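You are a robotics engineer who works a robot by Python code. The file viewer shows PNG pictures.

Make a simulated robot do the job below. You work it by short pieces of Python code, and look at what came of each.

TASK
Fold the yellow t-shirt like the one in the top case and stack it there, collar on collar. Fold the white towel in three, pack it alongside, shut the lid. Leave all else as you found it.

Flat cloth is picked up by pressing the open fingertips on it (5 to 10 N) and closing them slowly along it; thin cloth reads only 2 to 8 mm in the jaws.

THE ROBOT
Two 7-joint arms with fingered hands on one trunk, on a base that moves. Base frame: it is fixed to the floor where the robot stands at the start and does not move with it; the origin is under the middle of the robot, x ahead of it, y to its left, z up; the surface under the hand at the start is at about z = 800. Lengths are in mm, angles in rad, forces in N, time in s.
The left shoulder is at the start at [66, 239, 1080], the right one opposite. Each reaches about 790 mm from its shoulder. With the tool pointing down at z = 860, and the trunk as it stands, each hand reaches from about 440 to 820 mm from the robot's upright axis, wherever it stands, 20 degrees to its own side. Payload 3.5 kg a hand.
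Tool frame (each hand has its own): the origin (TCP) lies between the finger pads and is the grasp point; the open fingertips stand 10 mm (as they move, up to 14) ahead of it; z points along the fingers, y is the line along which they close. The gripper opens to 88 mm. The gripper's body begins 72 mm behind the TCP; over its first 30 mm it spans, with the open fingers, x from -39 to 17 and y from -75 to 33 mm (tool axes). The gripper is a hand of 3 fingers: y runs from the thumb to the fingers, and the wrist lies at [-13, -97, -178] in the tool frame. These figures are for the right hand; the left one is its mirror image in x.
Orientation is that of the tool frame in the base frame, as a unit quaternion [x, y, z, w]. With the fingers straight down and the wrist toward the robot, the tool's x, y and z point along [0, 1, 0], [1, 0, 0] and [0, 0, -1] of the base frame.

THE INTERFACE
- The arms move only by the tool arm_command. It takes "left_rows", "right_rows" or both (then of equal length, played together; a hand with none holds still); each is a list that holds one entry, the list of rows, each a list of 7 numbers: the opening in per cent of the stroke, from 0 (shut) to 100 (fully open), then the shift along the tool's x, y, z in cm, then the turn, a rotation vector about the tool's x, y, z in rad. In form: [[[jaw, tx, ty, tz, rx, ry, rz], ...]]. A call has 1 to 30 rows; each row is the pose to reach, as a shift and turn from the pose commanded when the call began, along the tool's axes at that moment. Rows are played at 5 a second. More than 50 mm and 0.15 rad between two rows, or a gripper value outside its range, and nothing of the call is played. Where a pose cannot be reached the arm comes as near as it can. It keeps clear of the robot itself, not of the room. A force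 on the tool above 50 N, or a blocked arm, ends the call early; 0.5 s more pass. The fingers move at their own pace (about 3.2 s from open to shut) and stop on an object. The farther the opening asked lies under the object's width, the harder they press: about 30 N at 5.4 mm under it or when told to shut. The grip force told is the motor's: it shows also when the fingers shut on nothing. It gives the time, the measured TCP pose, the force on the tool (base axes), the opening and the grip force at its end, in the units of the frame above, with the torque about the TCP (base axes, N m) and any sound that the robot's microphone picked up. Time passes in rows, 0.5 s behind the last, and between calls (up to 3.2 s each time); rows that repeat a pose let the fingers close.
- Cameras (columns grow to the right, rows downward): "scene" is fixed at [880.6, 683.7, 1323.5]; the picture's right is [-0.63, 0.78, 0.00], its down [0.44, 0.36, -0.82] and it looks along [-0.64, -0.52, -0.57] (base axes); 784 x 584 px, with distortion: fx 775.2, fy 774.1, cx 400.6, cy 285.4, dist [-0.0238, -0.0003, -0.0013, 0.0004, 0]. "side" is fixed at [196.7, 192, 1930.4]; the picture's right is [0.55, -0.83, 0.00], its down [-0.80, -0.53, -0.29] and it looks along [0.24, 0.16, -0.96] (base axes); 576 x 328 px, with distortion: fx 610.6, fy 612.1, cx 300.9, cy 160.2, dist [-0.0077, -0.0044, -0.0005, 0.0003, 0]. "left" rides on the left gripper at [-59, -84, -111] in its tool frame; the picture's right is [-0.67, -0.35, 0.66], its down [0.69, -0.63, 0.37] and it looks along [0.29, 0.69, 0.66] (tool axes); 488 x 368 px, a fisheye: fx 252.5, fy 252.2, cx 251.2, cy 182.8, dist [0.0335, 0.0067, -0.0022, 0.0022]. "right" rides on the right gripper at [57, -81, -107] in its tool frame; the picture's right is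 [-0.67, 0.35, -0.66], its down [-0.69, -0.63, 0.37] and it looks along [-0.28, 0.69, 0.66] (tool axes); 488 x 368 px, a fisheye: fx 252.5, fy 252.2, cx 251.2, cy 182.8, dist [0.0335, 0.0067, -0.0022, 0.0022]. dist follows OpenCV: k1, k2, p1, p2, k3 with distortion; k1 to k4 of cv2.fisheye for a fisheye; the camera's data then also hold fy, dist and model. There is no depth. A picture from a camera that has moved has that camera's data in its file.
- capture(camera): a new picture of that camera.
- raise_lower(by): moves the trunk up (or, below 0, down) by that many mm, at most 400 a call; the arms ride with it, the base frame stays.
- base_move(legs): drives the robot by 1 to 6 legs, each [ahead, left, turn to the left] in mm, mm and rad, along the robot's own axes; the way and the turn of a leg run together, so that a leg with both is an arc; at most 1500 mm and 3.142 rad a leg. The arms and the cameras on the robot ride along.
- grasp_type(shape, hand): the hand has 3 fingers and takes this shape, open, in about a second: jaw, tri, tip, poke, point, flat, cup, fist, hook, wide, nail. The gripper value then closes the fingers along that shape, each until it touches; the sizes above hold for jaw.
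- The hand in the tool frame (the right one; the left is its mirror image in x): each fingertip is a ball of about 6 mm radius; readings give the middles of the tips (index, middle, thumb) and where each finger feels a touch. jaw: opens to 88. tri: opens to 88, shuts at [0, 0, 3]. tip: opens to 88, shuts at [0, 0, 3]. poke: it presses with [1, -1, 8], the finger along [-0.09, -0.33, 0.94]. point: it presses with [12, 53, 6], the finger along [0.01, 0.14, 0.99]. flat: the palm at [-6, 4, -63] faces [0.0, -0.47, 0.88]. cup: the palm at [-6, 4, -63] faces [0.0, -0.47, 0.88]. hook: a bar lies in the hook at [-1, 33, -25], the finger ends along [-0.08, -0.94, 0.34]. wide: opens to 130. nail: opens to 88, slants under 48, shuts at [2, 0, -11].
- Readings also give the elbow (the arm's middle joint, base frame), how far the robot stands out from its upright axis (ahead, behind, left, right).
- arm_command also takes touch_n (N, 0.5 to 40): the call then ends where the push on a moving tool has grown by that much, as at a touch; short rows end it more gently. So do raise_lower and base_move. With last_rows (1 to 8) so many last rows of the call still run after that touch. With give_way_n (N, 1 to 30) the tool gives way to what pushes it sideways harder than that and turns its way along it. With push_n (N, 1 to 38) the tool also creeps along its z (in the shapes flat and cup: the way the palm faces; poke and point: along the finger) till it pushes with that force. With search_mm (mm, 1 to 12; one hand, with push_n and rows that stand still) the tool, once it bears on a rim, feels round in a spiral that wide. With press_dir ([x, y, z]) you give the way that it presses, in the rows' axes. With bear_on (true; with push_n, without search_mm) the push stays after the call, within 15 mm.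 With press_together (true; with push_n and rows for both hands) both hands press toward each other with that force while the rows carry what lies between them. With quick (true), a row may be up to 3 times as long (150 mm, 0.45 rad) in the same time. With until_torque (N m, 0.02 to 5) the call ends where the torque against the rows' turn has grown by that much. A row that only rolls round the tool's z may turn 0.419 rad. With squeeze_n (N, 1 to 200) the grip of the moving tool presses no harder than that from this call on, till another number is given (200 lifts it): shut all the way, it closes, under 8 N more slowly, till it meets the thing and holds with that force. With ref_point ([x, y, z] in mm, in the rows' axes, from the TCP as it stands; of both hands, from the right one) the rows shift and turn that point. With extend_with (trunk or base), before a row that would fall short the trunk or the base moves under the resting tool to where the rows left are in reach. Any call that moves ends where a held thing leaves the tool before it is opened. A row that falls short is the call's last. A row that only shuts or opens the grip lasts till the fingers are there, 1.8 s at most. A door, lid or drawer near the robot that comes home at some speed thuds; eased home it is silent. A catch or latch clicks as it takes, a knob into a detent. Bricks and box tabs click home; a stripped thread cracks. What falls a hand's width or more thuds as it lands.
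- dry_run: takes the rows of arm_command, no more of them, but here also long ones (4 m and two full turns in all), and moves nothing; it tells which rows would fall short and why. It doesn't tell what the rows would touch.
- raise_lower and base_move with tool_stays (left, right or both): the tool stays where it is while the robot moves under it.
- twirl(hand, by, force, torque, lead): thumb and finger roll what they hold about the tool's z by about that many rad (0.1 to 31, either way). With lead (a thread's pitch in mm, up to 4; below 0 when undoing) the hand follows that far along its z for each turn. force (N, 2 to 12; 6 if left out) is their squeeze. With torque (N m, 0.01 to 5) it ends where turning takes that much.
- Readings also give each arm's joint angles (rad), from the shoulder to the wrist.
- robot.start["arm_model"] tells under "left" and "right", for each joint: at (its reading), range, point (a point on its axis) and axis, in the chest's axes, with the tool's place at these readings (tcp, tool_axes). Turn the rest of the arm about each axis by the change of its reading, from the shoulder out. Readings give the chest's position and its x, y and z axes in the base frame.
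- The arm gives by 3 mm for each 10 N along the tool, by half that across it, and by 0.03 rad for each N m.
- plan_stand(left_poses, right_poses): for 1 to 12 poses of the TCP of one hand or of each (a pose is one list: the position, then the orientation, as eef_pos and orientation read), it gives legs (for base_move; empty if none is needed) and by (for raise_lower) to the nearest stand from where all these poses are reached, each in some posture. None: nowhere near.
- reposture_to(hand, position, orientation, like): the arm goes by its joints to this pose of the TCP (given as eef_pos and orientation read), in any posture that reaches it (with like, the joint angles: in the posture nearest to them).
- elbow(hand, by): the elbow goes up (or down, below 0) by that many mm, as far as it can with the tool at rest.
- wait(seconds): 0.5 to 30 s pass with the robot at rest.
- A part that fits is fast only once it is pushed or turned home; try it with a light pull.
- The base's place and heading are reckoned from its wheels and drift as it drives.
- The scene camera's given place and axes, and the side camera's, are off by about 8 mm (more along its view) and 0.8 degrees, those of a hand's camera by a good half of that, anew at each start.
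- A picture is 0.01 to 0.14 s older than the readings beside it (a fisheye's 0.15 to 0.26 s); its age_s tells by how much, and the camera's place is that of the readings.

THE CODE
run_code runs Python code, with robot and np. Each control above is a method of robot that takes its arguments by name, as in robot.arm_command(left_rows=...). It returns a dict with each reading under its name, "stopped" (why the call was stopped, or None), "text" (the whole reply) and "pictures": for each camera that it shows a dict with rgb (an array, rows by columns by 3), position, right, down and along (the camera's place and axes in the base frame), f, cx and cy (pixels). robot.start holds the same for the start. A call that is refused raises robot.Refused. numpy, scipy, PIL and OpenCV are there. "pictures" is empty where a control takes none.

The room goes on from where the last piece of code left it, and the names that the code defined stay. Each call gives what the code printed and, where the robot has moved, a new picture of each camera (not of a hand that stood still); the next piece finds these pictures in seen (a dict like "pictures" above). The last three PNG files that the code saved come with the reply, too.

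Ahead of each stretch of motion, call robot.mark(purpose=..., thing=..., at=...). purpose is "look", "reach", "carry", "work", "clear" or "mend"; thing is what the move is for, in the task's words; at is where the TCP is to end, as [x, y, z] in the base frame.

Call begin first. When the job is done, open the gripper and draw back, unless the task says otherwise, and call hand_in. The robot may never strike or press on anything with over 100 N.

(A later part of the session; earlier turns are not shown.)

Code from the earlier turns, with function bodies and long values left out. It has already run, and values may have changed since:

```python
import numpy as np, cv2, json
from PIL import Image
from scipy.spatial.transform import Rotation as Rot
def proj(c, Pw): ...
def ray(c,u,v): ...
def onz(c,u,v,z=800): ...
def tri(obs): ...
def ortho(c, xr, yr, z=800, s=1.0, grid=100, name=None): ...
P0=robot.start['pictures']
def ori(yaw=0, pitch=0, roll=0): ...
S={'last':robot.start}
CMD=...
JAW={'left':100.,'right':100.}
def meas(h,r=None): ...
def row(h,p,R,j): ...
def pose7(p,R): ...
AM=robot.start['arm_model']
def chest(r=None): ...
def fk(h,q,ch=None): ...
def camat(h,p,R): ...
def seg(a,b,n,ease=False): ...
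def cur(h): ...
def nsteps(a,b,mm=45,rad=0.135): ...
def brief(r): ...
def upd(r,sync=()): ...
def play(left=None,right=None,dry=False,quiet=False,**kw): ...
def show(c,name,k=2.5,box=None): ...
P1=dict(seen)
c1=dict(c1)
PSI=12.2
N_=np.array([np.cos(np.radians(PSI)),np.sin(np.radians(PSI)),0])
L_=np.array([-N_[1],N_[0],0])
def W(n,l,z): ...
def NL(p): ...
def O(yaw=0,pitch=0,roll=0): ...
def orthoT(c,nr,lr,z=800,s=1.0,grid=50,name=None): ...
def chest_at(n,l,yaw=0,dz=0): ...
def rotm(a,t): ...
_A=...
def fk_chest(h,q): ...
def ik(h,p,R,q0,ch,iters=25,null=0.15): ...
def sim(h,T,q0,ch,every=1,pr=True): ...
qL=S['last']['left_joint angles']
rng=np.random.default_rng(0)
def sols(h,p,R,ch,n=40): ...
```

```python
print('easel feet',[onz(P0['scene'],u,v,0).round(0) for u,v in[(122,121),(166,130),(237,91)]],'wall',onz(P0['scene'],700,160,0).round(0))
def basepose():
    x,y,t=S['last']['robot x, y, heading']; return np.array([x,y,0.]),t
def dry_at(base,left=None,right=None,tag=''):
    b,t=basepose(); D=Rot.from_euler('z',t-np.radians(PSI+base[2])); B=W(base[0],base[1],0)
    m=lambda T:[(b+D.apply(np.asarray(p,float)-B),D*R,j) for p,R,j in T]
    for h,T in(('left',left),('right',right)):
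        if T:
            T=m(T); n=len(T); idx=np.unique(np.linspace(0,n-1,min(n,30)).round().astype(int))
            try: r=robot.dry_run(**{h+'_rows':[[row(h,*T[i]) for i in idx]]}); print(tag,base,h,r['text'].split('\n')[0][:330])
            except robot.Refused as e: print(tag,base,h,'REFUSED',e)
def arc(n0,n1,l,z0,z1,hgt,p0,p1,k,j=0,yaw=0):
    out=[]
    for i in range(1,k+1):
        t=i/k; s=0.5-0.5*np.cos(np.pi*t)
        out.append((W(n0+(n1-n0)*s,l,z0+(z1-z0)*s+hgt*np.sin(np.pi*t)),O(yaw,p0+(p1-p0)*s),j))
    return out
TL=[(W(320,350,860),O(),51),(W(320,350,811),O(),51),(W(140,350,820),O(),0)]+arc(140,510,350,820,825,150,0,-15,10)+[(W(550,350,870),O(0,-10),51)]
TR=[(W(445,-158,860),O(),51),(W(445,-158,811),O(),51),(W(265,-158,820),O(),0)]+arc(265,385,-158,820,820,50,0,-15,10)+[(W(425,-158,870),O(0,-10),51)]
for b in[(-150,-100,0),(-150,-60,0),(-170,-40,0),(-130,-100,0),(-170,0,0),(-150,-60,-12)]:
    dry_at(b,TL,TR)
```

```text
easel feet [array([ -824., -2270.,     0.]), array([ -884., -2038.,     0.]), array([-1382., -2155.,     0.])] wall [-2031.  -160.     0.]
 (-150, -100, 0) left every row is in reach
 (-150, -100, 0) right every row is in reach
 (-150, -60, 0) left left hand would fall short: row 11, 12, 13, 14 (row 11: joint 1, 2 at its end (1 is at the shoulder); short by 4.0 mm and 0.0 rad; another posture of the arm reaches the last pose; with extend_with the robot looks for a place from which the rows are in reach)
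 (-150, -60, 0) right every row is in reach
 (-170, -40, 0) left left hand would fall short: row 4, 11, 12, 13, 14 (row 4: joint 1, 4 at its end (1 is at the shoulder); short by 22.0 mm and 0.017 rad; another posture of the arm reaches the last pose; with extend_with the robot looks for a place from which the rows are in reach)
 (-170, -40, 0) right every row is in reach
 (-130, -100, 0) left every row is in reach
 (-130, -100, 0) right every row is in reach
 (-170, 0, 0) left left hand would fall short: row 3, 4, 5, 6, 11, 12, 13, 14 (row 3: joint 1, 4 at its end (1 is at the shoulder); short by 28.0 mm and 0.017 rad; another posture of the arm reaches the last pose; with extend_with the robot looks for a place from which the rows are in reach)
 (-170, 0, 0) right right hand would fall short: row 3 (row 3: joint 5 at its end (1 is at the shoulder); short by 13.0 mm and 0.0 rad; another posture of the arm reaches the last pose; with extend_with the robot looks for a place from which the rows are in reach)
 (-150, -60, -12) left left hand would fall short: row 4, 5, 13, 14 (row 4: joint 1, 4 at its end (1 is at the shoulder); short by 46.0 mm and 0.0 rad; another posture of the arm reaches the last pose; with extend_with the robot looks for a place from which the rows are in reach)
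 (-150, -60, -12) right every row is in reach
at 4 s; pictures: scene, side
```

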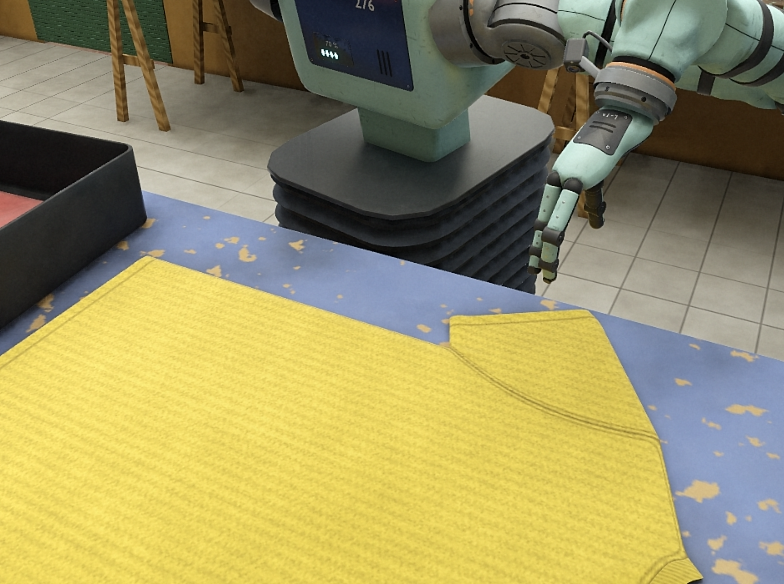

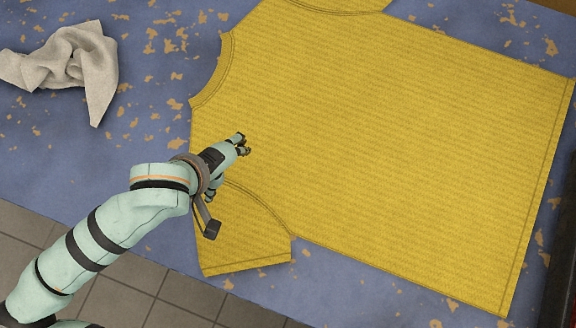

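```python
def leg_to(n,l,yaw=0):
    b,t=basepose(); d=Rot.from_euler('z',-t).apply(W(n,l,0)-b)[:2]; th=np.radians(PSI+yaw)-t
    V=np.eye(2) if abs(th)<1e-4 else np.array([[np.sin(th),-(1-np.cos(th))],[1-np.cos(th),np.sin(th)]])/th
    u=np.linalg.solve(V,d); return [float(u[0]),float(u[1]),float(th)]
def drive(n,l,yaw=0,**kw):
    b,t=basepose(); r=robot.base_move(legs=[leg_to(n,l,yaw)],**kw); S['last']={**S['last'],**r}
    b2,t2=basepose(); D=Rot.from_euler('z',t2-t)
    for h in CMD:
        if kw.get('tool_stays') not in(h,'both'): CMD[h]=(b2+D.apply(CMD[h][0]-b),D*CMD[h][1])
    upd(r); print('base',NL(b2).round(0),round(np.degrees(t2)-PSI,1),'stopped',r['stopped']); return r
def st(r=None):
    r=r or S['last']
    print('t',r['t'],'stopped',r['stopped'])
    for h in('left','right'):
        p,R=meas(h); print(' ',h,'NL',NL(p).round(1),'cmd',NL(CMD[h][0]).round(1),'F',r[h+'_wrist_force'],'open',r[h+'_opening'],'grip',r[h+'_finger_force'],'q',np.round(r[h+'_joint angles'],2).tolist(),'elb',NL(r[h+'_elbow']).round(0))
    for k in r:
        if any(s in k for s in('touch','sound','feel','heard','mean','push')): print('  ',k,r[k])
def bez(pts,R0_,R1,j0,j1,n,ease=True):
    pts=[np.asarray(p,float) for p in pts]; ts=np.linspace(0,1,200); C=[]
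    for t in ts:
        q=pts
        while len(q)>1: q=[a*(1-t)+b*t for a,b in zip(q[:-1],q[1:])]
        C.append(q[0])
    C=np.array(C); s=np.r_[0,np.cumsum(np.linalg.norm(np.diff(C,axis=0),axis=1))]; s=s/s[-1] if s[-1]>1e-6 else ts
    rv=(R0_.inv()*R1).as_rotvec(); out=[]
    for i in range(1,n+1):
        t=i/n
        if ease: t=0.5*t+0.5*(0.5-0.5*np.cos(np.pi*t))
        out.append((np.array([np.interp(t,s,C[:,k]) for k in range(3)]),R0_*Rot.from_rotvec(rv*t),j0+(j1-j0)*t))
    return out
def curve(h,via,p,R,j,n): return bez([CMD[h][0]]+list(via)+[p],CMD[h][1],R,JAW[h],j,n)
robot.mark(purpose='reach',thing='yellow t-shirt: near sleeve and hem corner',at=W(321,350,845).tolist())
r=drive(-140,-110,0); st()
TL=curve('left',[W(321,350,940)],W(321,350,845),O(),51,12)
TR=curve('right',[W(430,-160,1060),W(445,-158,980)],W(445,-158,845),O(),51,12)
play(TL,TR,dry=True)
r=play(TL,TR,quiet=True); st(); print(r['left_fingertips'],r['right_fingertips'])
```

```text
base [-140. -111.    0.] -0.4 stopped None
t 5.5 stopped None
  left NL [203.5 332.6 980. ] cmd [203.5 332.6 980. ] F [0.5, 0.6, -2.2] open 87.6 grip 0.0 q [-0.57, 1.28, 1.15, 2.31, 1.97, -1.6, 0.85] elb [-150.  422. 1051.]
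  right NL [ 366.9 -430.9 1091.6] cmd [ 366.9 -430.9 1091.6] F [0.4, -0.5, -1.0] open 87.6 grip 0.1 q [2.48, 1.49, -1.92, 1.84, -2.12, 1.92, -2.26] elb [  82. -566. 1258.]
every row is in reach
left fingertips at the last pose, as now bent (base frame): [[289.0, 415.0, 844.0], [287.0, 429.0, 843.0], [191.0, 399.0, 845.0]]
right fingertips at the last pose, as now bent (base frame): [[516.0, -44.0, 843.0], [520.0, -58.0, 842.0], [421.0, -70.0, 844.0]]
t 8.3 stopped None
  left NL [322.3 350.5 843.6] cmd [321. 350. 845.] F [1.8, -0.8, -0.9] open 43.6 grip 0.1 q [-0.16, 1.58, 0.19, 1.97, 1.47, -0.93, 0.75] elb [ -51.  435. 1078.]
  right NL [ 446.3 -156.6  845.1] cmd [ 445. -158.  845.] F [0.1, -0.7, -0.9] open 43.6 grip 0.1 q [1.92, 0.73, -1.8, 1.71, -2.47, 1.23, -1.82] elb [ 248. -410. 1151.]
[[-5.4, 28.3, 3.5], [9.3, 27.7, 3.4], [-0.3, -27.9, 2.8]] [[5.7, 28.7, 2.9], [-9.2, 27.4, 3.3], [-0.2, -28.2, 2.6]]
at 8 s; pictures: scene, right, left, side
```

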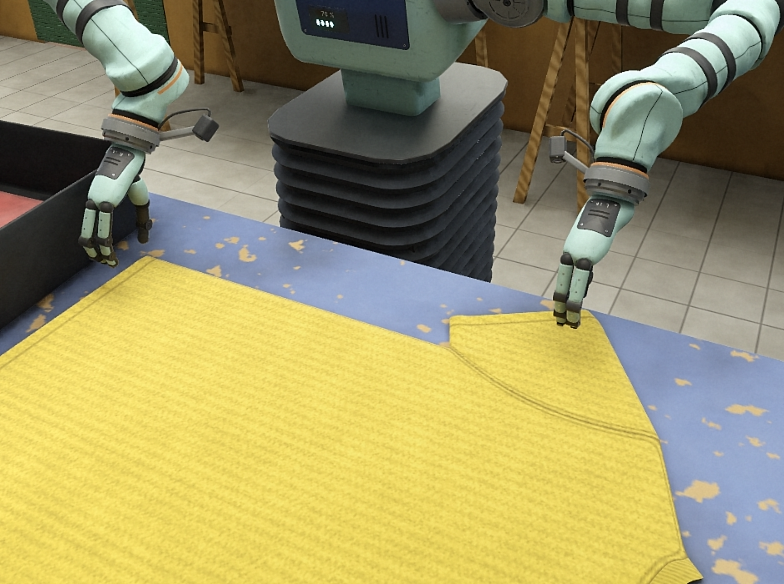

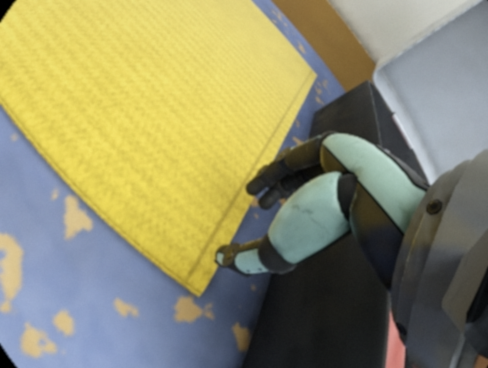

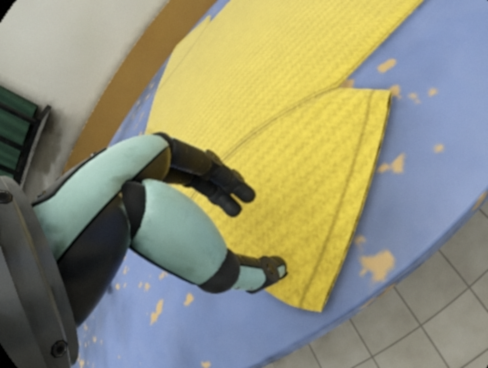

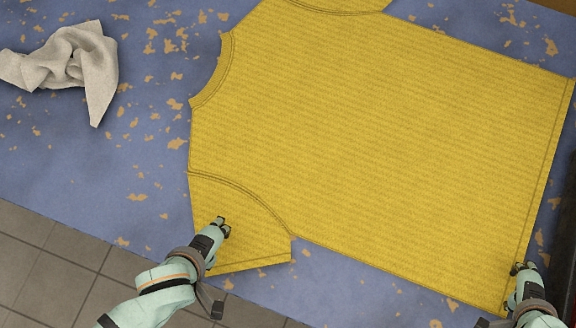

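```python
P2=dict(seen)
def tips(h,r=None):
    r=r or S['last']; p,R=meas(h,r); return p+R.apply(np.array(r[h+'_fingertips']))
def ortho_mark(c,nr,lr,z,s,pts=(),grid=50):
    im=orthoT(c,nr,lr,z,s,grid).copy()
    for p in pts:
        q=NL(p); cv2.circle(im,(int((lr[1]-q[1])*s),int((nr[1]-q[0])*s)),int(6*s),(255,0,255),1)
    return im
a=ortho_mark(P2['left'],(240,460),(200,460),802,3,tips('left')); b=ortho_mark(P2['right'],(350,570),(-260,-40),802,3,tips('right'))
Image.fromarray(np.hstack([a,b])).save('a.png')
def overlay(c,pts,k=2,box=None):
    im=cv2.resize(c['rgb'],None,fx=k,fy=k,interpolation=cv2.INTER_CUBIC); u,v,ok=proj(c,np.array(pts))
    for a,b in zip(u,v): cv2.circle(im,(int((a+.5)*k),int((b+.5)*k)),4,(255,0,255),1)
    return im if box is None else im[box[1]*k:box[3]*k,box[0]*k:box[2]*k]
TP=np.vstack([tips('left'),tips('right')])
Image.fromarray(overlay(P2['scene'],TP,2,(0,150,784,380))).save('b.png')
Image.fromarray(np.hstack([overlay(P2['left'],TP[:3],3,(150,120,400,340)),overlay(P2['right'],TP[3:],3,(120,120,370,340))])).save('c.png')
```

```text
at 8 s; pictures: a.png, b.png, c.png
```

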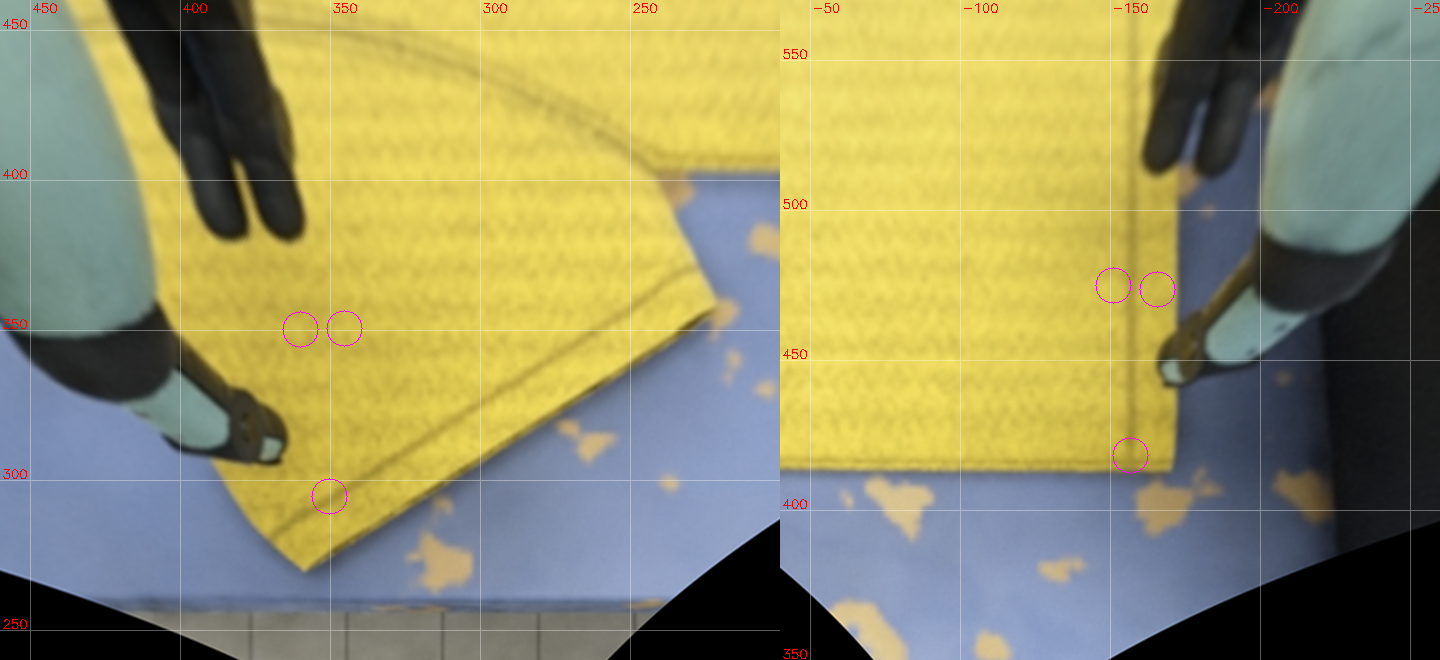

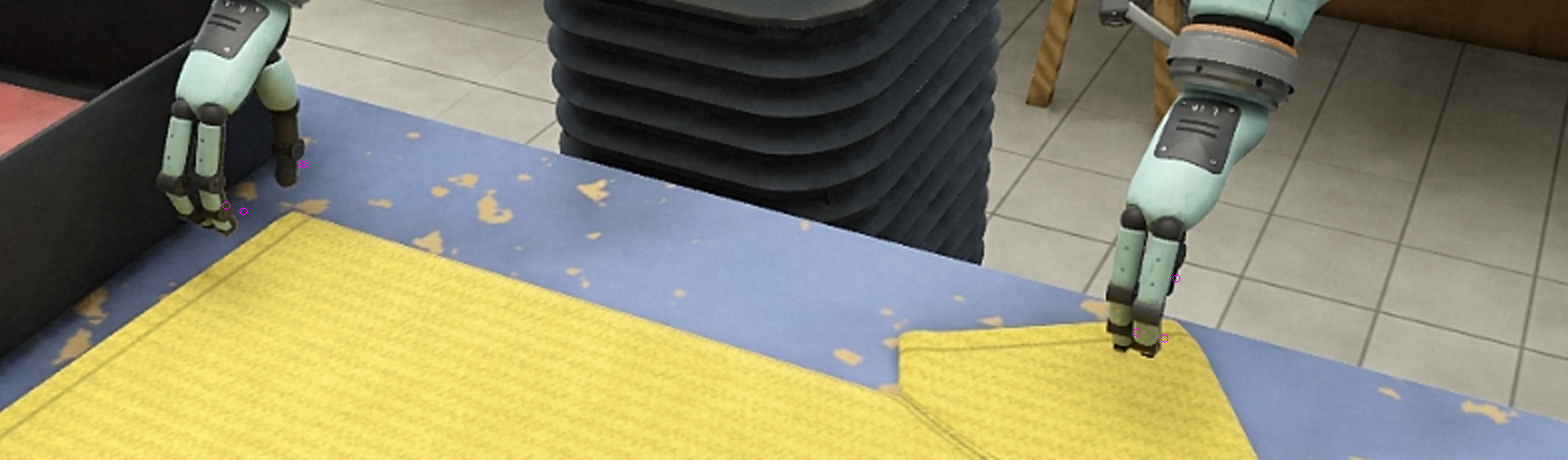

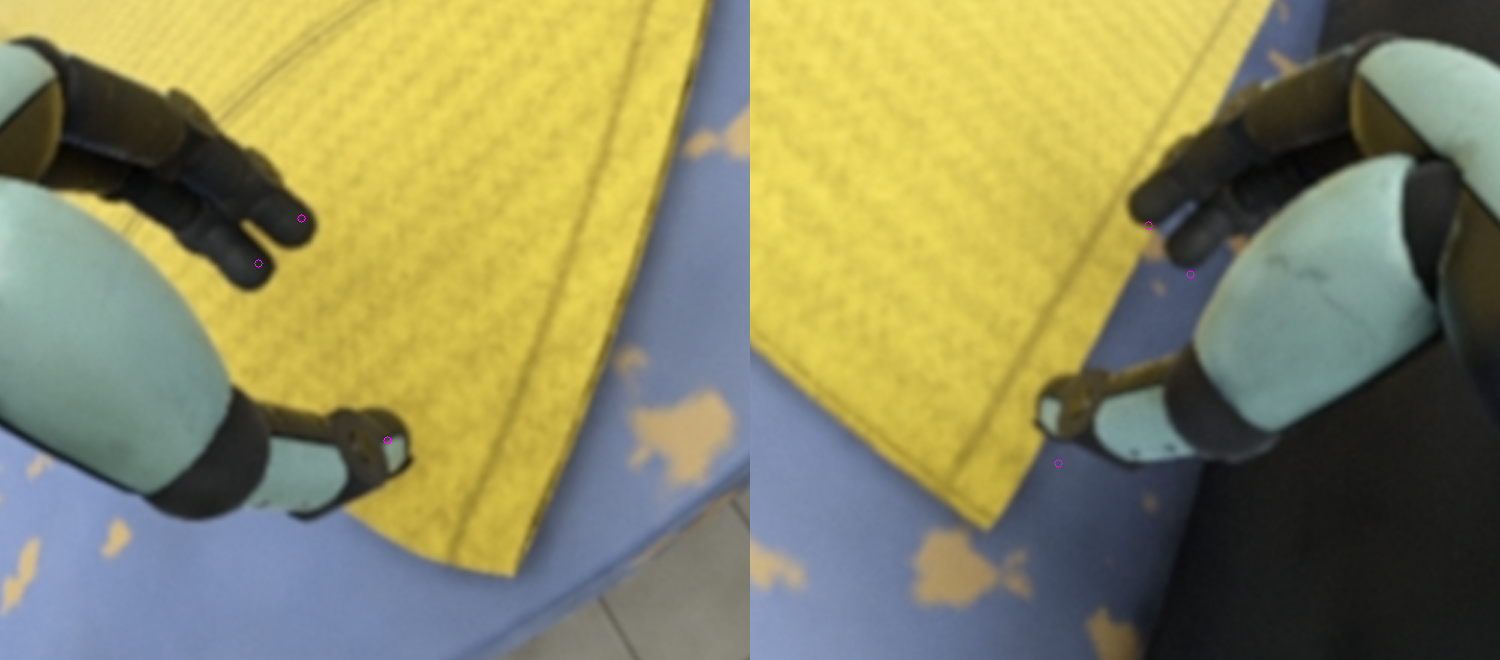

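```python
from scipy.optimize import least_squares
from scipy import ndimage as ndi
def rays(c,uv):
    return np.array([ray(c,u,v) for u,v in uv])
def chips(c,z=800):
    im=cv2.GaussianBlur(c['rgb'].astype(np.float32),(0,0),0.7); R_,G_,B_=im[...,0],im[...,1],im[...,2]
    s=(R_-B_)/(R_+B_+1); blue=(s<-0.08)&(B_>70)&(G_>R_)
    m=(s>0.02)&(R_>80); lab,n=ndi.label(m); out=[]
    for i,sl in enumerate(ndi.find_objects(lab)):
        sl2=tuple(slice(max(0,a.start-5),a.stop+5) for a in sl); mm=lab[sl2]==i+1; A=mm.sum()
        if A<4 or A>2500: continue
        if sl[0].start<3 or sl[1].start<3 or sl[0].stop>im.shape[0]-3 or sl[1].stop>im.shape[1]-3: continue
        ring=ndi.binary_dilation(mm,iterations=4)&~ndi.binary_dilation(mm,iterations=2)
        if blue[sl2][ring].mean()<0.85: continue
        yy,xx=np.nonzero(mm); u=xx.mean()+sl2[1].start; v=yy.mean()+sl2[0].start
        w=ray(c,u,v)
        if w[2]>-0.3: continue
        p=onz(c,u,v,z); a=np.linalg.norm(np.cross(onz(c,u+1,v,z)-p,onz(c,u,v+1,z)-p))*A
        if 25<a<1500: out.append((u,v,p,a))
    return out
CAL={k:np.zeros(6) for k in('scene','side','left','right')}
def cal(c,name,x=None,od=None):
    x=CAL[name] if x is None else x
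    M=np.array([c['right'],c['down'],c['along']],float).T; U,_,Vt=np.linalg.svd(M); M=U@Vt
    pos=np.asarray(c['position'],float)+M@x[3:]; M=M@Rot.from_rotvec(x[:3]).as_matrix()
    if od is not None:
        b,d=od; Rz=rotm([0,0,1],d[2]); pos=b+Rz@(pos-b)+np.array([d[0],d[1],0]); M=Rz@M
    c=dict(c); c['position']=pos; c['right'],c['down'],c['along']=M.T; return c
VIEWS=[('side',P2['side'],0),('scene',P0['scene'],0),('left',P0['left'],0),('right',P0['right'],0),('right',c1,0),('left',P2['left'],1),('right',P2['right'],1)]
STANDS={0:np.zeros(3),1:basepose()[0]}
DET=[chips(c) for _,c,_ in VIEWS]; print([len(d) for d in DET])
def tracks(DET,cams,tol=12):
    TRK=[]
    for vi,d in enumerate(DET):
        for u,v,p,a in d:
            p=onz(cams[vi],u,v,ZT); best=None
            for t in TRK:
                dd=np.linalg.norm(t['p']-p)
                if dd<tol and 0.45<a/t['a']<2.2 and vi not in [o[0] for o in t['o']] and (best is None or dd<best[0]): best=(dd,t)
            if best: t=best[1]; t['o'].append((vi,u,v)); t['p']=t['p']+(p-t['p'])/len(t['o'])
            else: TRK.append(dict(p=p,a=a,o=[(vi,u,v)]))
    return TRK
ZT=800.
# fingertip observations: (view, point, stand, u, v)
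tl,tr=tips('left'),tips('right')
TIPOBS=[(5,tl[0],1,150+295/3-.5,120+226/3-.5),(5,tl[1],1,150+250/3-.5,120+268/3-.5),(5,tl[2],1,150+388/3-.5,120+450/3-.5),
        (6,tr[0],1,120+(1151-750)/3-.5,120+203/3-.5),(6,tr[1],1,120+(1189-750)/3-.5,120+245/3-.5),(6,tr[2],1,120+(1058-750)/3-.5,120+412/3-.5),
        (1,tl[0],1,1122/2-.5,150+343/2-.5),(1,tl[1],1,1150/2-.5,150+348/2-.5),(1,tr[0],1,224/2-.5,150+226/2-.5),(1,tr[2],1,287/2-.5,150+177/2-.5)]
names=list(CAL)
def solve(TRK):
    T2=[t for t in TRK if len(t['o'])>1]; ns=len(STANDS)-1
    obs=[[(i,u,v) for i,t in enumerate(T2) for (w,u,v) in t['o'] if w==vi] for vi in range(len(VIEWS))]
    def unpack(x):
        C={k:x[6*i:6*i+6] for i,k in enumerate(names)}; od={0:np.zeros(3),**{s+1:x[25+3*s:28+3*s] for s in range(ns)}}
        pts=x[25+3*ns:].reshape(-1,2); return C,x[24],od,np.c_[pts,np.full(len(pts),x[24])]
    def res(x):
        C,z,od,pts=unpack(x); r=[]
        cams=[cal(c,nm,C[nm],(STANDS[s],od[s]) if nm in('left','right') else None) for nm,c,s in VIEWS]
        for vi,o in enumerate(obs):
            if not o: continue
            o=np.array(o); u,v,_=proj(cams[vi],pts[o[:,0].astype(int)]); r+=[(u-o[:,1])/0.8,(v-o[:,2])/0.8]
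        for vi,p,s,u0,v0 in TIPOBS:
            b=STANDS[s]; p=b+rotm([0,0,1],od[s][2])@(p-b)+np.array([od[s][0],od[s][1],0]); u,v,_=proj(cams[vi],p); r.append([(u-u0)/1.5,(v-v0)/1.5])
        for k in names:
            f=1 if k in('scene','side') else 0.6; r+=[C[k][:3]/(0.012*f),C[k][3:]/(7*f)]
        r.append([(z-800)/6])
        for s in range(ns): r.append(od[s+1]/np.array([8,8,0.015]))
        return np.concatenate(r)
    x0=np.r_[np.concatenate([CAL[k] for k in names]),ZT,np.zeros(3*ns),np.concatenate([t['p'][:2] for t in T2])]
    o=least_squares(res,x0,loss='soft_l1',x_scale='jac',max_nfev=40); C,z,od,pts=unpack(o.x)
    print('tracks',len(T2),[len(a) for a in obs],'median res',np.median(np.abs(o.fun)).round(2),'z',round(z,1),{k:v.round(4).tolist() for k,v in od.items()})
    return C,z,od
cams=[c for _,c,_ in VIEWS]
for tol in(13,7,5):
    TRK=tracks(DET,cams,tol); C,ZT,OD=solve(TRK); CAL.update(C)
    cams=[cal(c,nm,None,(STANDS[s],OD[s]) if nm in('left','right') else None) for nm,c,s in VIEWS]
for k in CAL: print(k,np.degrees(CAL[k][:3]).round(2),CAL[k][3:].round(1))
a=ortho_mark(cal(P2['left'],'left'),(240,460),(200,460),ZT+2,3,tips('left')); b=ortho_mark(cal(P2['right'],'right'),(350,570),(-260,-40),ZT+2,3,tips('right'))
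Image.fromarray(np.hstack([a,b])).save('a.png')
orthoT(cal(P2['side'],'side'),(230,1100),(-300,1000),z=ZT+2,s=1.15,name='b.png')
```

```text
[44, 20, 13, 10, 0, 6, 1]
tracks 19 [11, 17, 5, 8, 0, 4, 1] median res 0.15 z 801.6 {0: [0.0, 0.0, 0.0], 1: [1.1398, 1.6589, 0.0001]}
tracks 24 [16, 17, 10, 8, 0, 4, 1] median res 0.14 z 801.6 {0: [0.0, 0.0, 0.0], 1: [1.1587, 1.491, 0.0003]}
tracks 24 [16, 17, 10, 8, 0, 4, 1] median res 0.14 z 801.6 {0: [0.0, 0.0, 0.0], 1: [1.1587, 1.491, 0.0003]}
scene [0.26 0.44 0.29] [ 1.6 -1.1 -0.3]
side [-0.24 -0.31 -0.15] [-2.   1.9  0.4]
left [-0.01  0.11  0.11] [ 0.6 -1.2  1.2]
right [-0.17 -0.03 -0.31] [ -0.1   4.2 -16.3]
at 8 s; pictures: a.png, b.png
```

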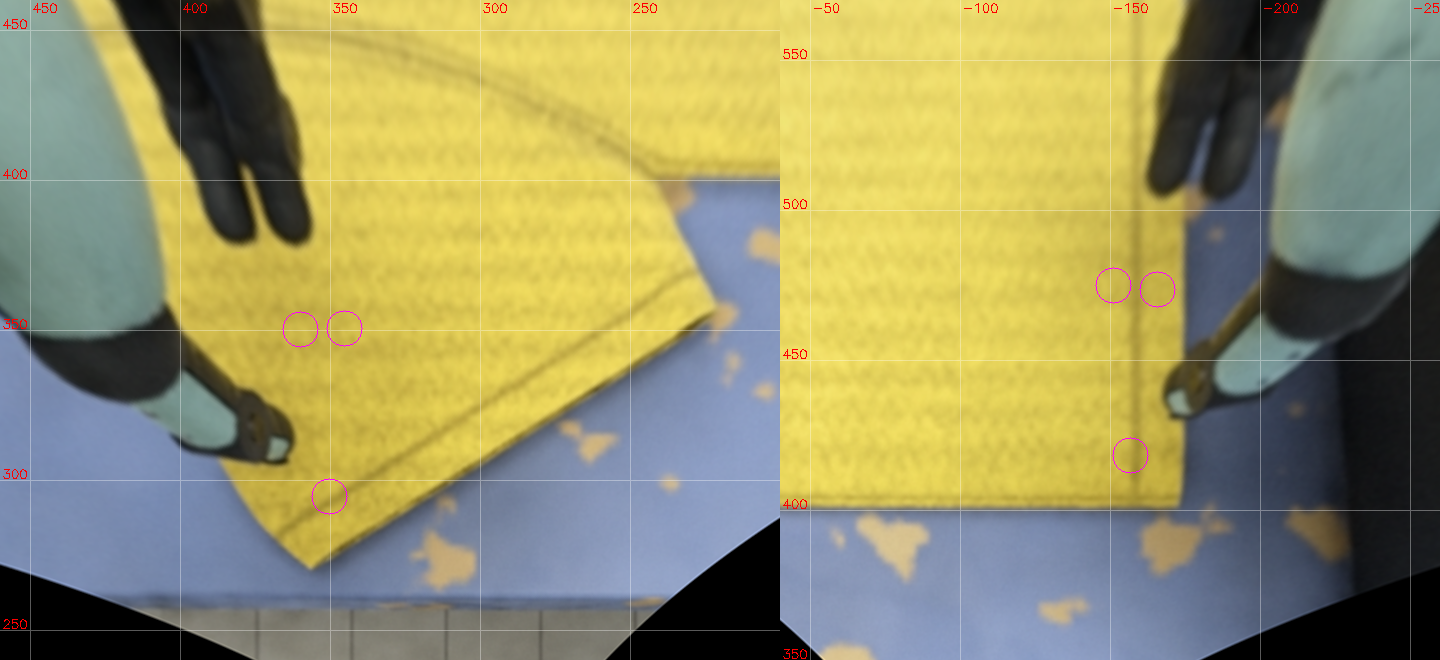

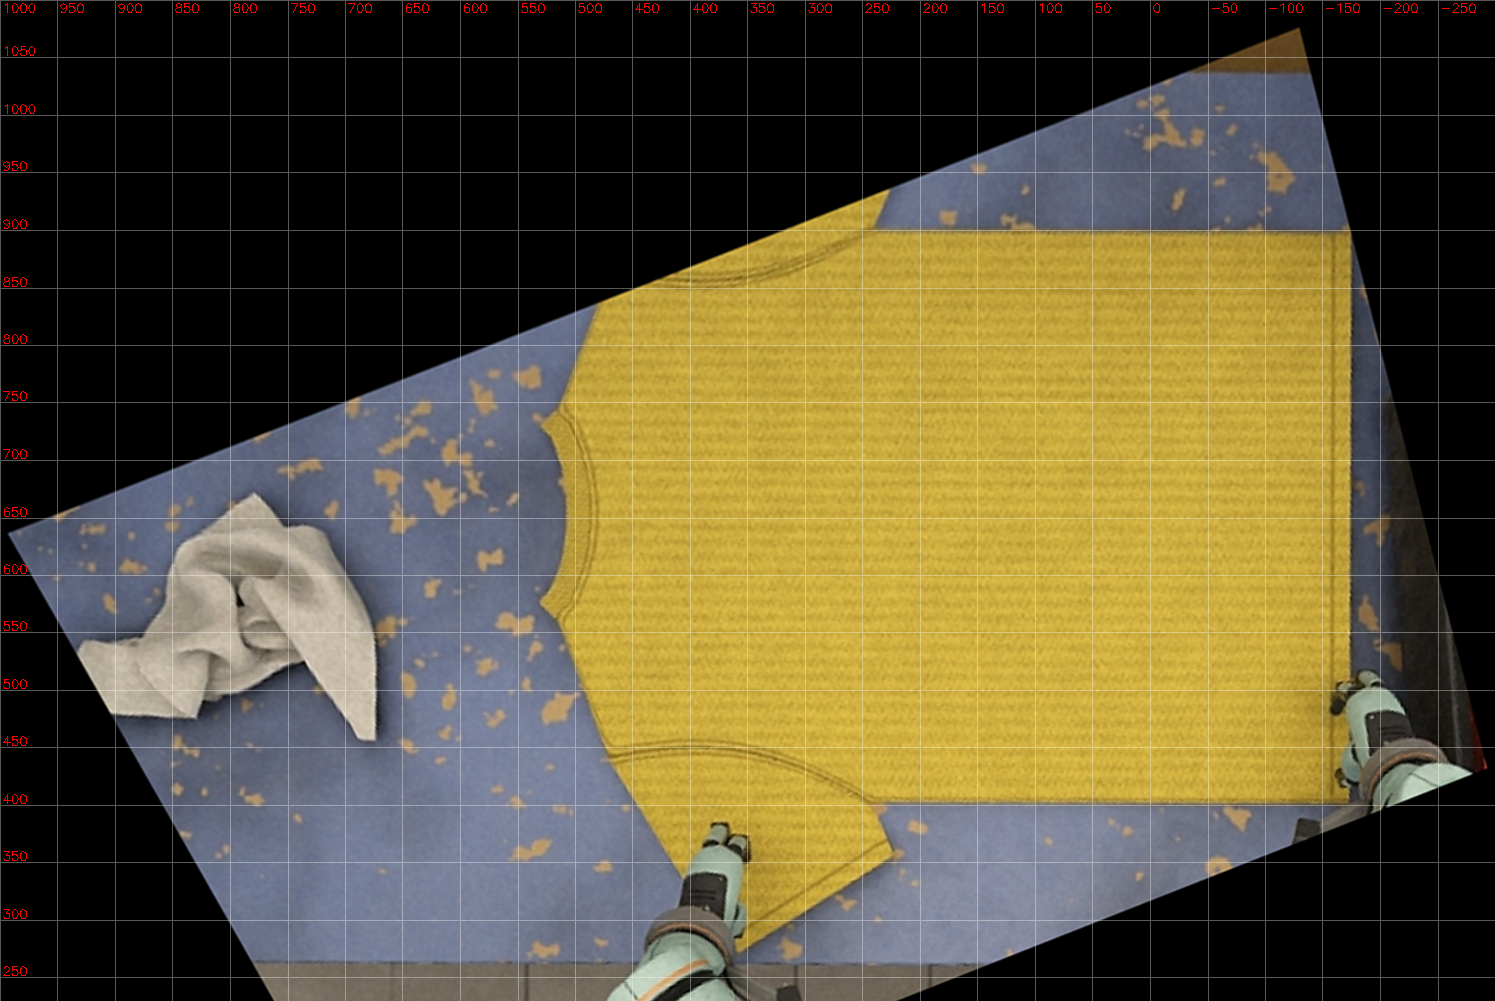

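```python
c1c=cal(c1,'right')
print('red FR',tri([(cal(P0['right'],'right'),351,343),(c1c,223,240)]))
for z in (812,822):
    pts={n:NL(onz(c1c,u/4-.4,v/4-.4,z)) for n,(u,v) in dict(FL=(305,1225),FR=(897,960),BL=(76,422),BR=(678,328),cL=(215,342),cR=(527,295)).items()}
    print(z,{k:v.round(0).tolist() for k,v in pts.items()})
    print(' w',np.linalg.norm(pts['FL']-pts['FR']),np.linalg.norm(pts['BL']-pts['BR']),'len',np.linalg.norm((pts['cL']+pts['cR']-pts['FL']-pts['FR'])/2),'collar',np.linalg.norm(pts['cL']-pts['cR']))
robot.mark(purpose='reach',thing='yellow t-shirt: near sleeve and hem corner',at=W(312,358,812).tolist())
r=play(curve('left',[],W(312,358,818),O(),51,4),curve('right',[],W(433,-153,818),O(),51,4),quiet=True); st()
def pinch(hands,j0,force=7,nwait=6,nclose=8,**kw):
    T={h:[(CMD[h][0],CMD[h][1],j0)]*nwait+[(CMD[h][0],CMD[h][1],j0*(1-i/nclose)) for i in range(1,nclose+1)]+[(CMD[h][0],CMD[h][1],0)]*2 for h in hands}
    r=play(**T,quiet=True,push_n=force,**kw); st(); return r
r=pinch(['left','right'],51); print(r['text'])
```

```text
red FR (array([ 496.18329315, -453.48010716,  825.37406517]), array([0.4, 0.4]))
812 {'FL': [370.0, -282.0, 812.0], 'FR': [387.0, -558.0, 812.0], 'BL': [694.0, -255.0, 812.0], 'BR': [718.0, -541.0, 812.0], 'cL': [725.0, -316.0, 812.0], 'cR': [740.0, -465.0, 812.0]}
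 w 276.6659434624545 287.34017485245704 len 354.9839172523486 collar 149.08025186701067
822 {'FL': [372.0, -283.0, 822.0], 'FR': [388.0, -552.0, 822.0], 'BL': [688.0, -256.0, 822.0], 'BR': [712.0, -536.0, 822.0], 'cL': [718.0, -317.0, 822.0], 'cR': [732.0, -461.0, 822.0]}
 w 269.9182509147596 280.33214512447444 len 346.3261030558563 collar 145.44428680408262
t 10.3 stopped None
  left NL [312.1 358.  818.8] cmd [312. 358. 818.] F [2.1, -0.3, -1.4] open 45.2 grip 0.0 q [-0.18, 1.51, 0.17, 1.96, 1.4, -0.9, 0.71] elb [ -62.  434. 1059.]
  right NL [ 434.5 -151.5  817.9] cmd [ 433. -153.  818.] F [-1.0, 0.0, -1.9] open 45.2 grip 0.1 q [1.88, 0.69, -1.82, 1.72, -2.54, 1.23, -1.74] elb [ 252. -403. 1136.]
t 16.4 stopped None
  left NL [311.8 357.3 810.1] cmd [311.8 357.3 810.1] F [2.0, 0.0, 7.0] open 3.4 grip 30.7 q [-0.16, 1.49, 0.13, 1.95, 1.37, -0.88, 0.7] elb [ -61.  434. 1052.]
  right NL [ 434.7 -151.9  810.3] cmd [ 434.7 -151.9  810.3] F [-1.3, -0.8, 6.5] open 8.4 grip 29.9 q [1.86, 0.68, -1.83, 1.71, -2.56, 1.22, -1.73] elb [ 253. -402. 1130.]
   left_mean force [1.68, -0.22, 5.85]
   right_mean force [-0.93, 0.82, 6.07]
t: 16.4
left_eef_pos: [229.3, 415.1, 810.1]
left_orientation: [0.629, 0.777, 0.0, 0.002]
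left_wrist_force: [2.0, 0.0, 7.0]
left_mean force: [1.68, -0.22, 5.85]
left_torque: [-0.02, 0.03, -0.04]
left_opening: 3.4
left_finger_force: 30.7
left_shape: jaw
left_fingertips: [[-5.0, 6.2, 2.8], [11.3, 6.2, 0.0], [1.1, -2.1, 0.5]]
left_joint angles: [-0.157, 1.492, 0.126, 1.948, 1.374, -0.885, 0.703]
left_elbow: [-151.0, 411.0, 1052.0]
right_eef_pos: [457.0, -56.6, 810.3]
right_orientation: [0.629, 0.777, 0.001, 0.003]
right_wrist_force: [-1.3, -0.8, 6.5]
right_mean force: [-0.93, 0.82, 6.07]
right_torque: [0.0, -0.18, -0.2]
right_opening: 8.4
right_finger_force: 29.9
right_shape: jaw
right_fingertips: [[4.8, 9.0, 2.8], [-7.9, 10.7, 2.2], [0.8, -4.5, 0.4]]
right_joint angles: [1.862, 0.681, -1.827, 1.709, -2.56, 1.222, -1.726]
right_elbow: [332.0, -339.0, 1130.0]
left joints allow a turn about the tool's z of: [4.538, -1.396]
right joints allow a turn about the tool's z of: [1.92, -0.873]
trunk travel left (down, up): [-164.0, 291.0]
robot x, y, heading: [-113.2, -137.9, 0.206]
stands out: [620.0, 250.0, 600.0, 360.0]
chest position: [-76.8, -127.0, 1083.5]
chest axes: [[0.9535, 0.2044, -0.2215], [-0.2097, 0.9778, -0.0003], [0.2165, 0.0467, 0.9752]]
at 17 s; pictures: scene, right, left, side
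```

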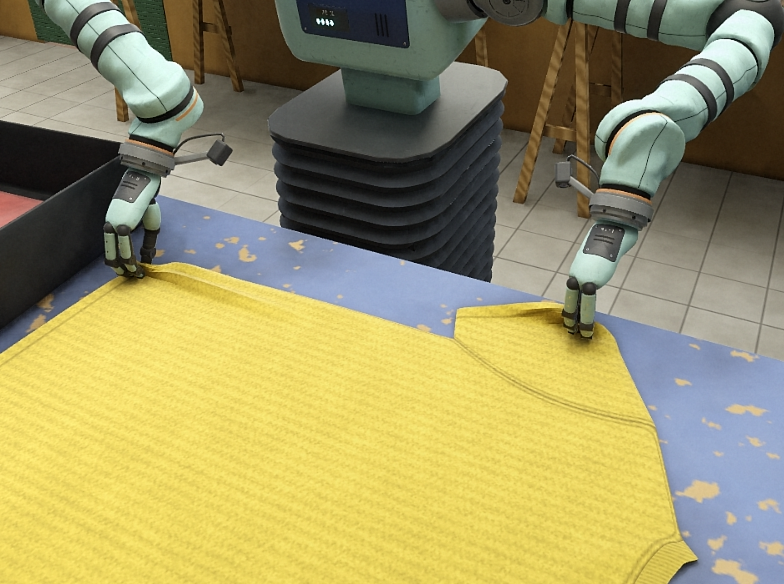

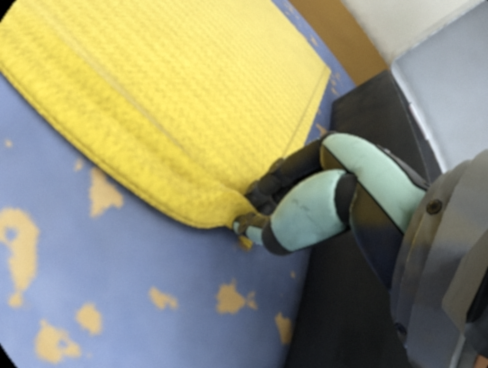

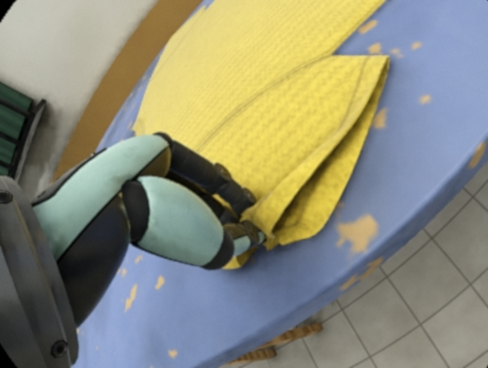

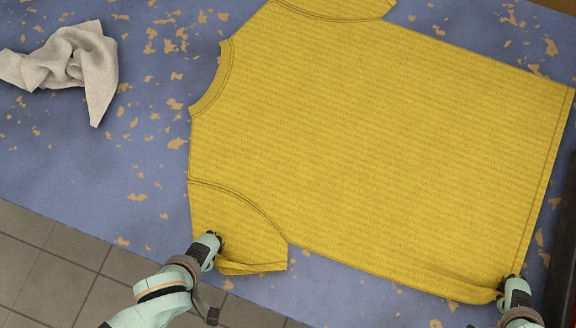

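```python
def sidemap(name='a.png',nr=(180,1000),lr=(-280,720),s=1.45,z=None,pts=()):
    c=cal(robot.capture(camera='side')['pictures']['side'],'side')
    im=ortho_mark(c,nr,lr,z or ZT+4,s,pts); Image.fromarray(im).save(name); return c
TL=curve('left',[W(300,358,822)],W(134,358,822),O(),0,10)
TR=curve('right',[W(422,-152,822)],W(256,-152,822),O(),0,10)
play(TL,TR,dry=True)
robot.mark(purpose='work',thing='yellow t-shirt: draw it nearer',at=W(134,358,822).tolist())
r=play(TL,TR,quiet=True); st()
sidemap(nr=(80,900))
```

```text
every row is in reach
left fingertips at the last pose, as now bent (base frame): [[63.0, 374.0, 815.0], [59.0, 391.0, 817.0], [53.0, 378.0, 818.0]]
right fingertips at the last pose, as now bent (base frame): [[290.0, -89.0, 817.0], [294.0, -101.0, 817.0], [278.0, -95.0, 819.0]]
t 20.0 stopped None
  left NL [134.1 357.7 817.7] cmd [134. 358. 822.] F [1.6, -0.5, -1.1] open 0.4 grip 30.1 q [-0.9, 1.0, 0.77, 2.36, 1.41, -0.96, 0.43] elb [-248.  375. 1039.]
  right NL [ 255.3 -152.5  819. ] cmd [ 256. -152.  822.] F [-1.0, -0.8, -1.0] open 5.8 grip 30.3 q [1.98, 0.66, -1.91, 2.35, -2.84, 1.66, -1.33] elb [ 251. -385. 1160.]
   left_mean force [1.68, -0.22, 5.85]
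   right_mean force [-0.93, 0.82, 6.07]
at 20 s; pictures: scene, right, left, side, a.png
```

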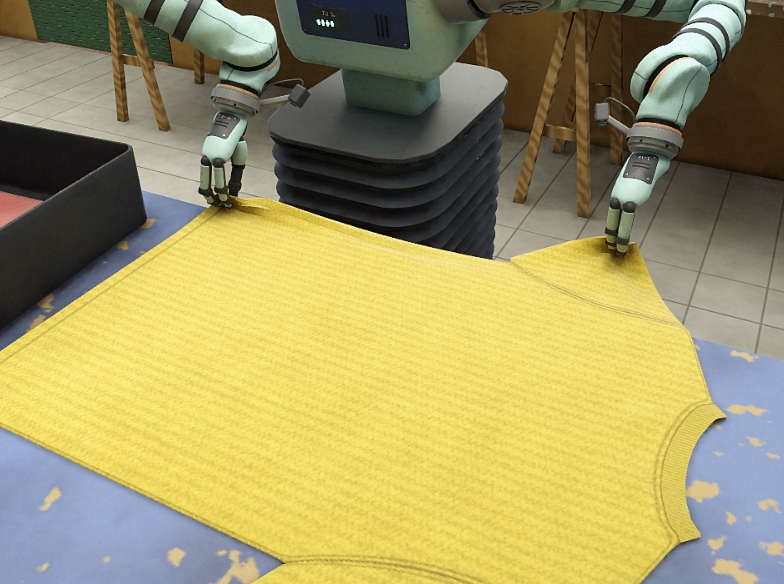

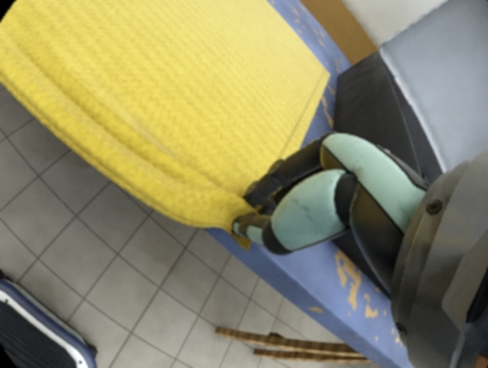

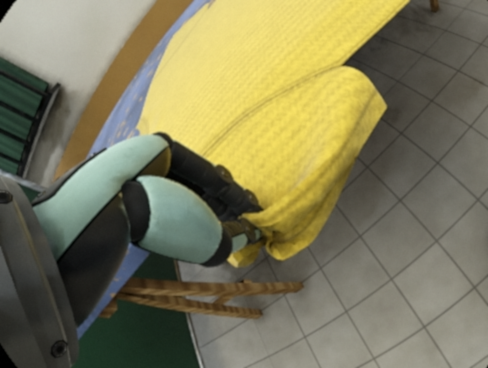

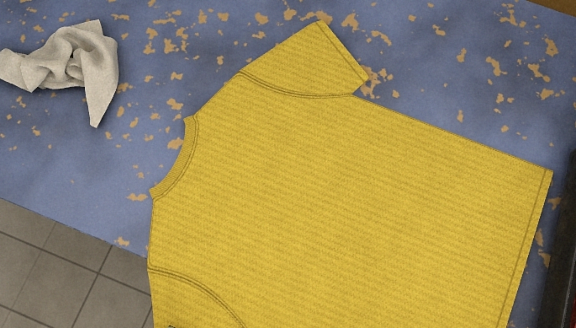

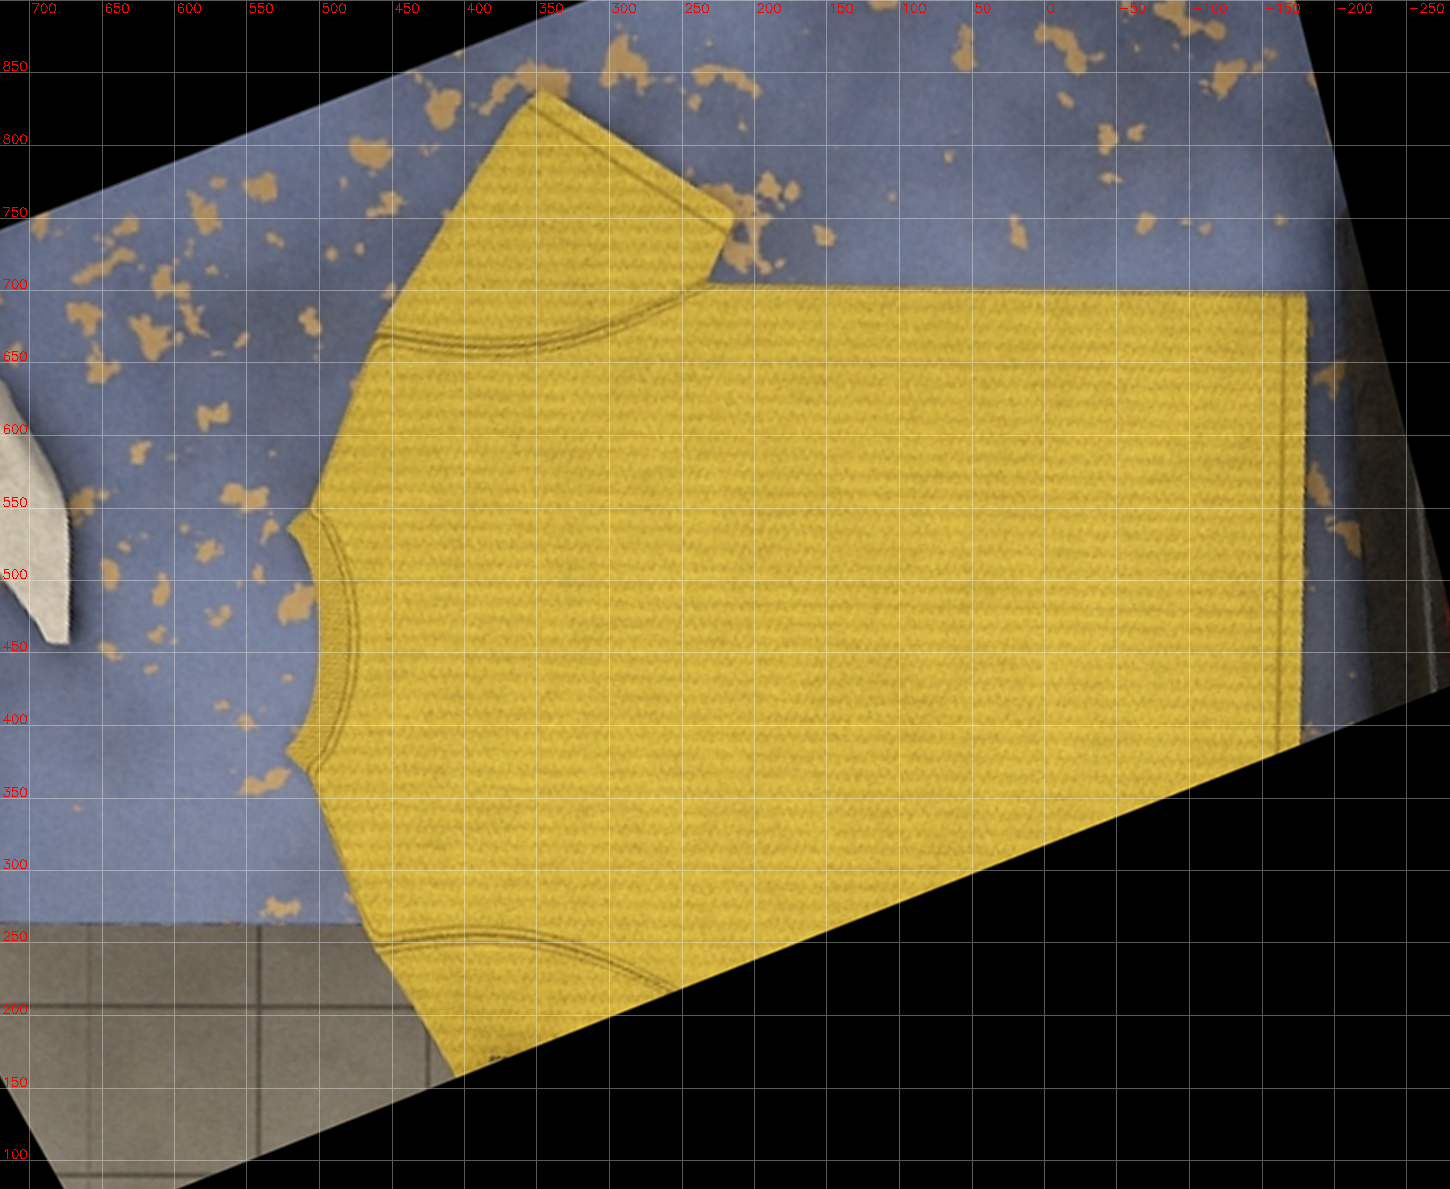

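```python
def upd(r,sync=()):
    old={k:v for k,v in S['last'].items() if not any(s in k for s in('touch','sound','feel','heard','mean','push','allow'))}
    S['last']={**old,**r}
    for h in('left','right'):
        p,R=meas(h)
        if h in sync or np.linalg.norm(p-CMD[h][0])>6 or (R.inv()*CMD[h][1]).magnitude()>0.04: CMD[h]=(p,R)
    return r
def resync(*hs):
    for h in hs or('left','right'): CMD[h]=(meas(h)[0],CMD[h][1])
resync()
def arc2(h,p1,R1,hgt,k,j=0,side=None):
    p0,Ra=CMD[h]; rv=(Ra.inv()*R1).as_rotvec(); out=[]
    for i in range(1,k+1):
        t=i/k; t=0.6*t+0.4*(0.5-0.5*np.cos(np.pi*t)); s=0.5-0.5*np.cos(np.pi*t); s=0.7*s+0.3*t
        out.append((p0+(p1-p0)*s+np.array([0,0,hgt*np.sin(np.pi*t)]),Ra*Rot.from_rotvec(rv*t),j))
    return out
TL=arc2('left',W(498,355,824),O(0,-15),150,20); TR=arc2('right',W(363,-152,824),O(0,-30),48,20)
d=play(TL,TR,dry=True)
if 'short' not in d['text']:
    robot.mark(purpose='work',thing='yellow t-shirt: fold the near side in',at=W(498,355,824).tolist())
    r=play(TL,TR,quiet=True); st(); sidemap(nr=(200,900))
```

```text
every row is in reach
left fingertips at the last pose, as now bent (base frame): [[417.0, 449.0, 819.0], [416.0, 463.0, 817.0], [412.0, 456.0, 823.0]]
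right fingertips at the last pose, as now bent (base frame): [[392.0, -66.0, 816.0], [397.0, -80.0, 816.0], [383.0, -72.0, 824.0]]
t 26.3 stopped None
  left NL [498.5 356.8 822.8] cmd [498. 355. 824.] F [1.0, -1.6, -1.4] open 0.2 grip 30.4 q [1.08, 1.02, -0.46, 0.93, 1.56, -1.55, 0.44] elb [ 162.  334. 1005.]
  right NL [ 363.5 -152.5  822.9] cmd [ 363. -152.  824.] F [0.8, 0.2, -0.3] open 4.2 grip 30.0 q [1.86, 0.71, -1.71, 1.62, -1.93, 1.35, -2.23] elb [ 251. -409. 1134.]
at 27 s; pictures: scene, right, left, side, a.png
```

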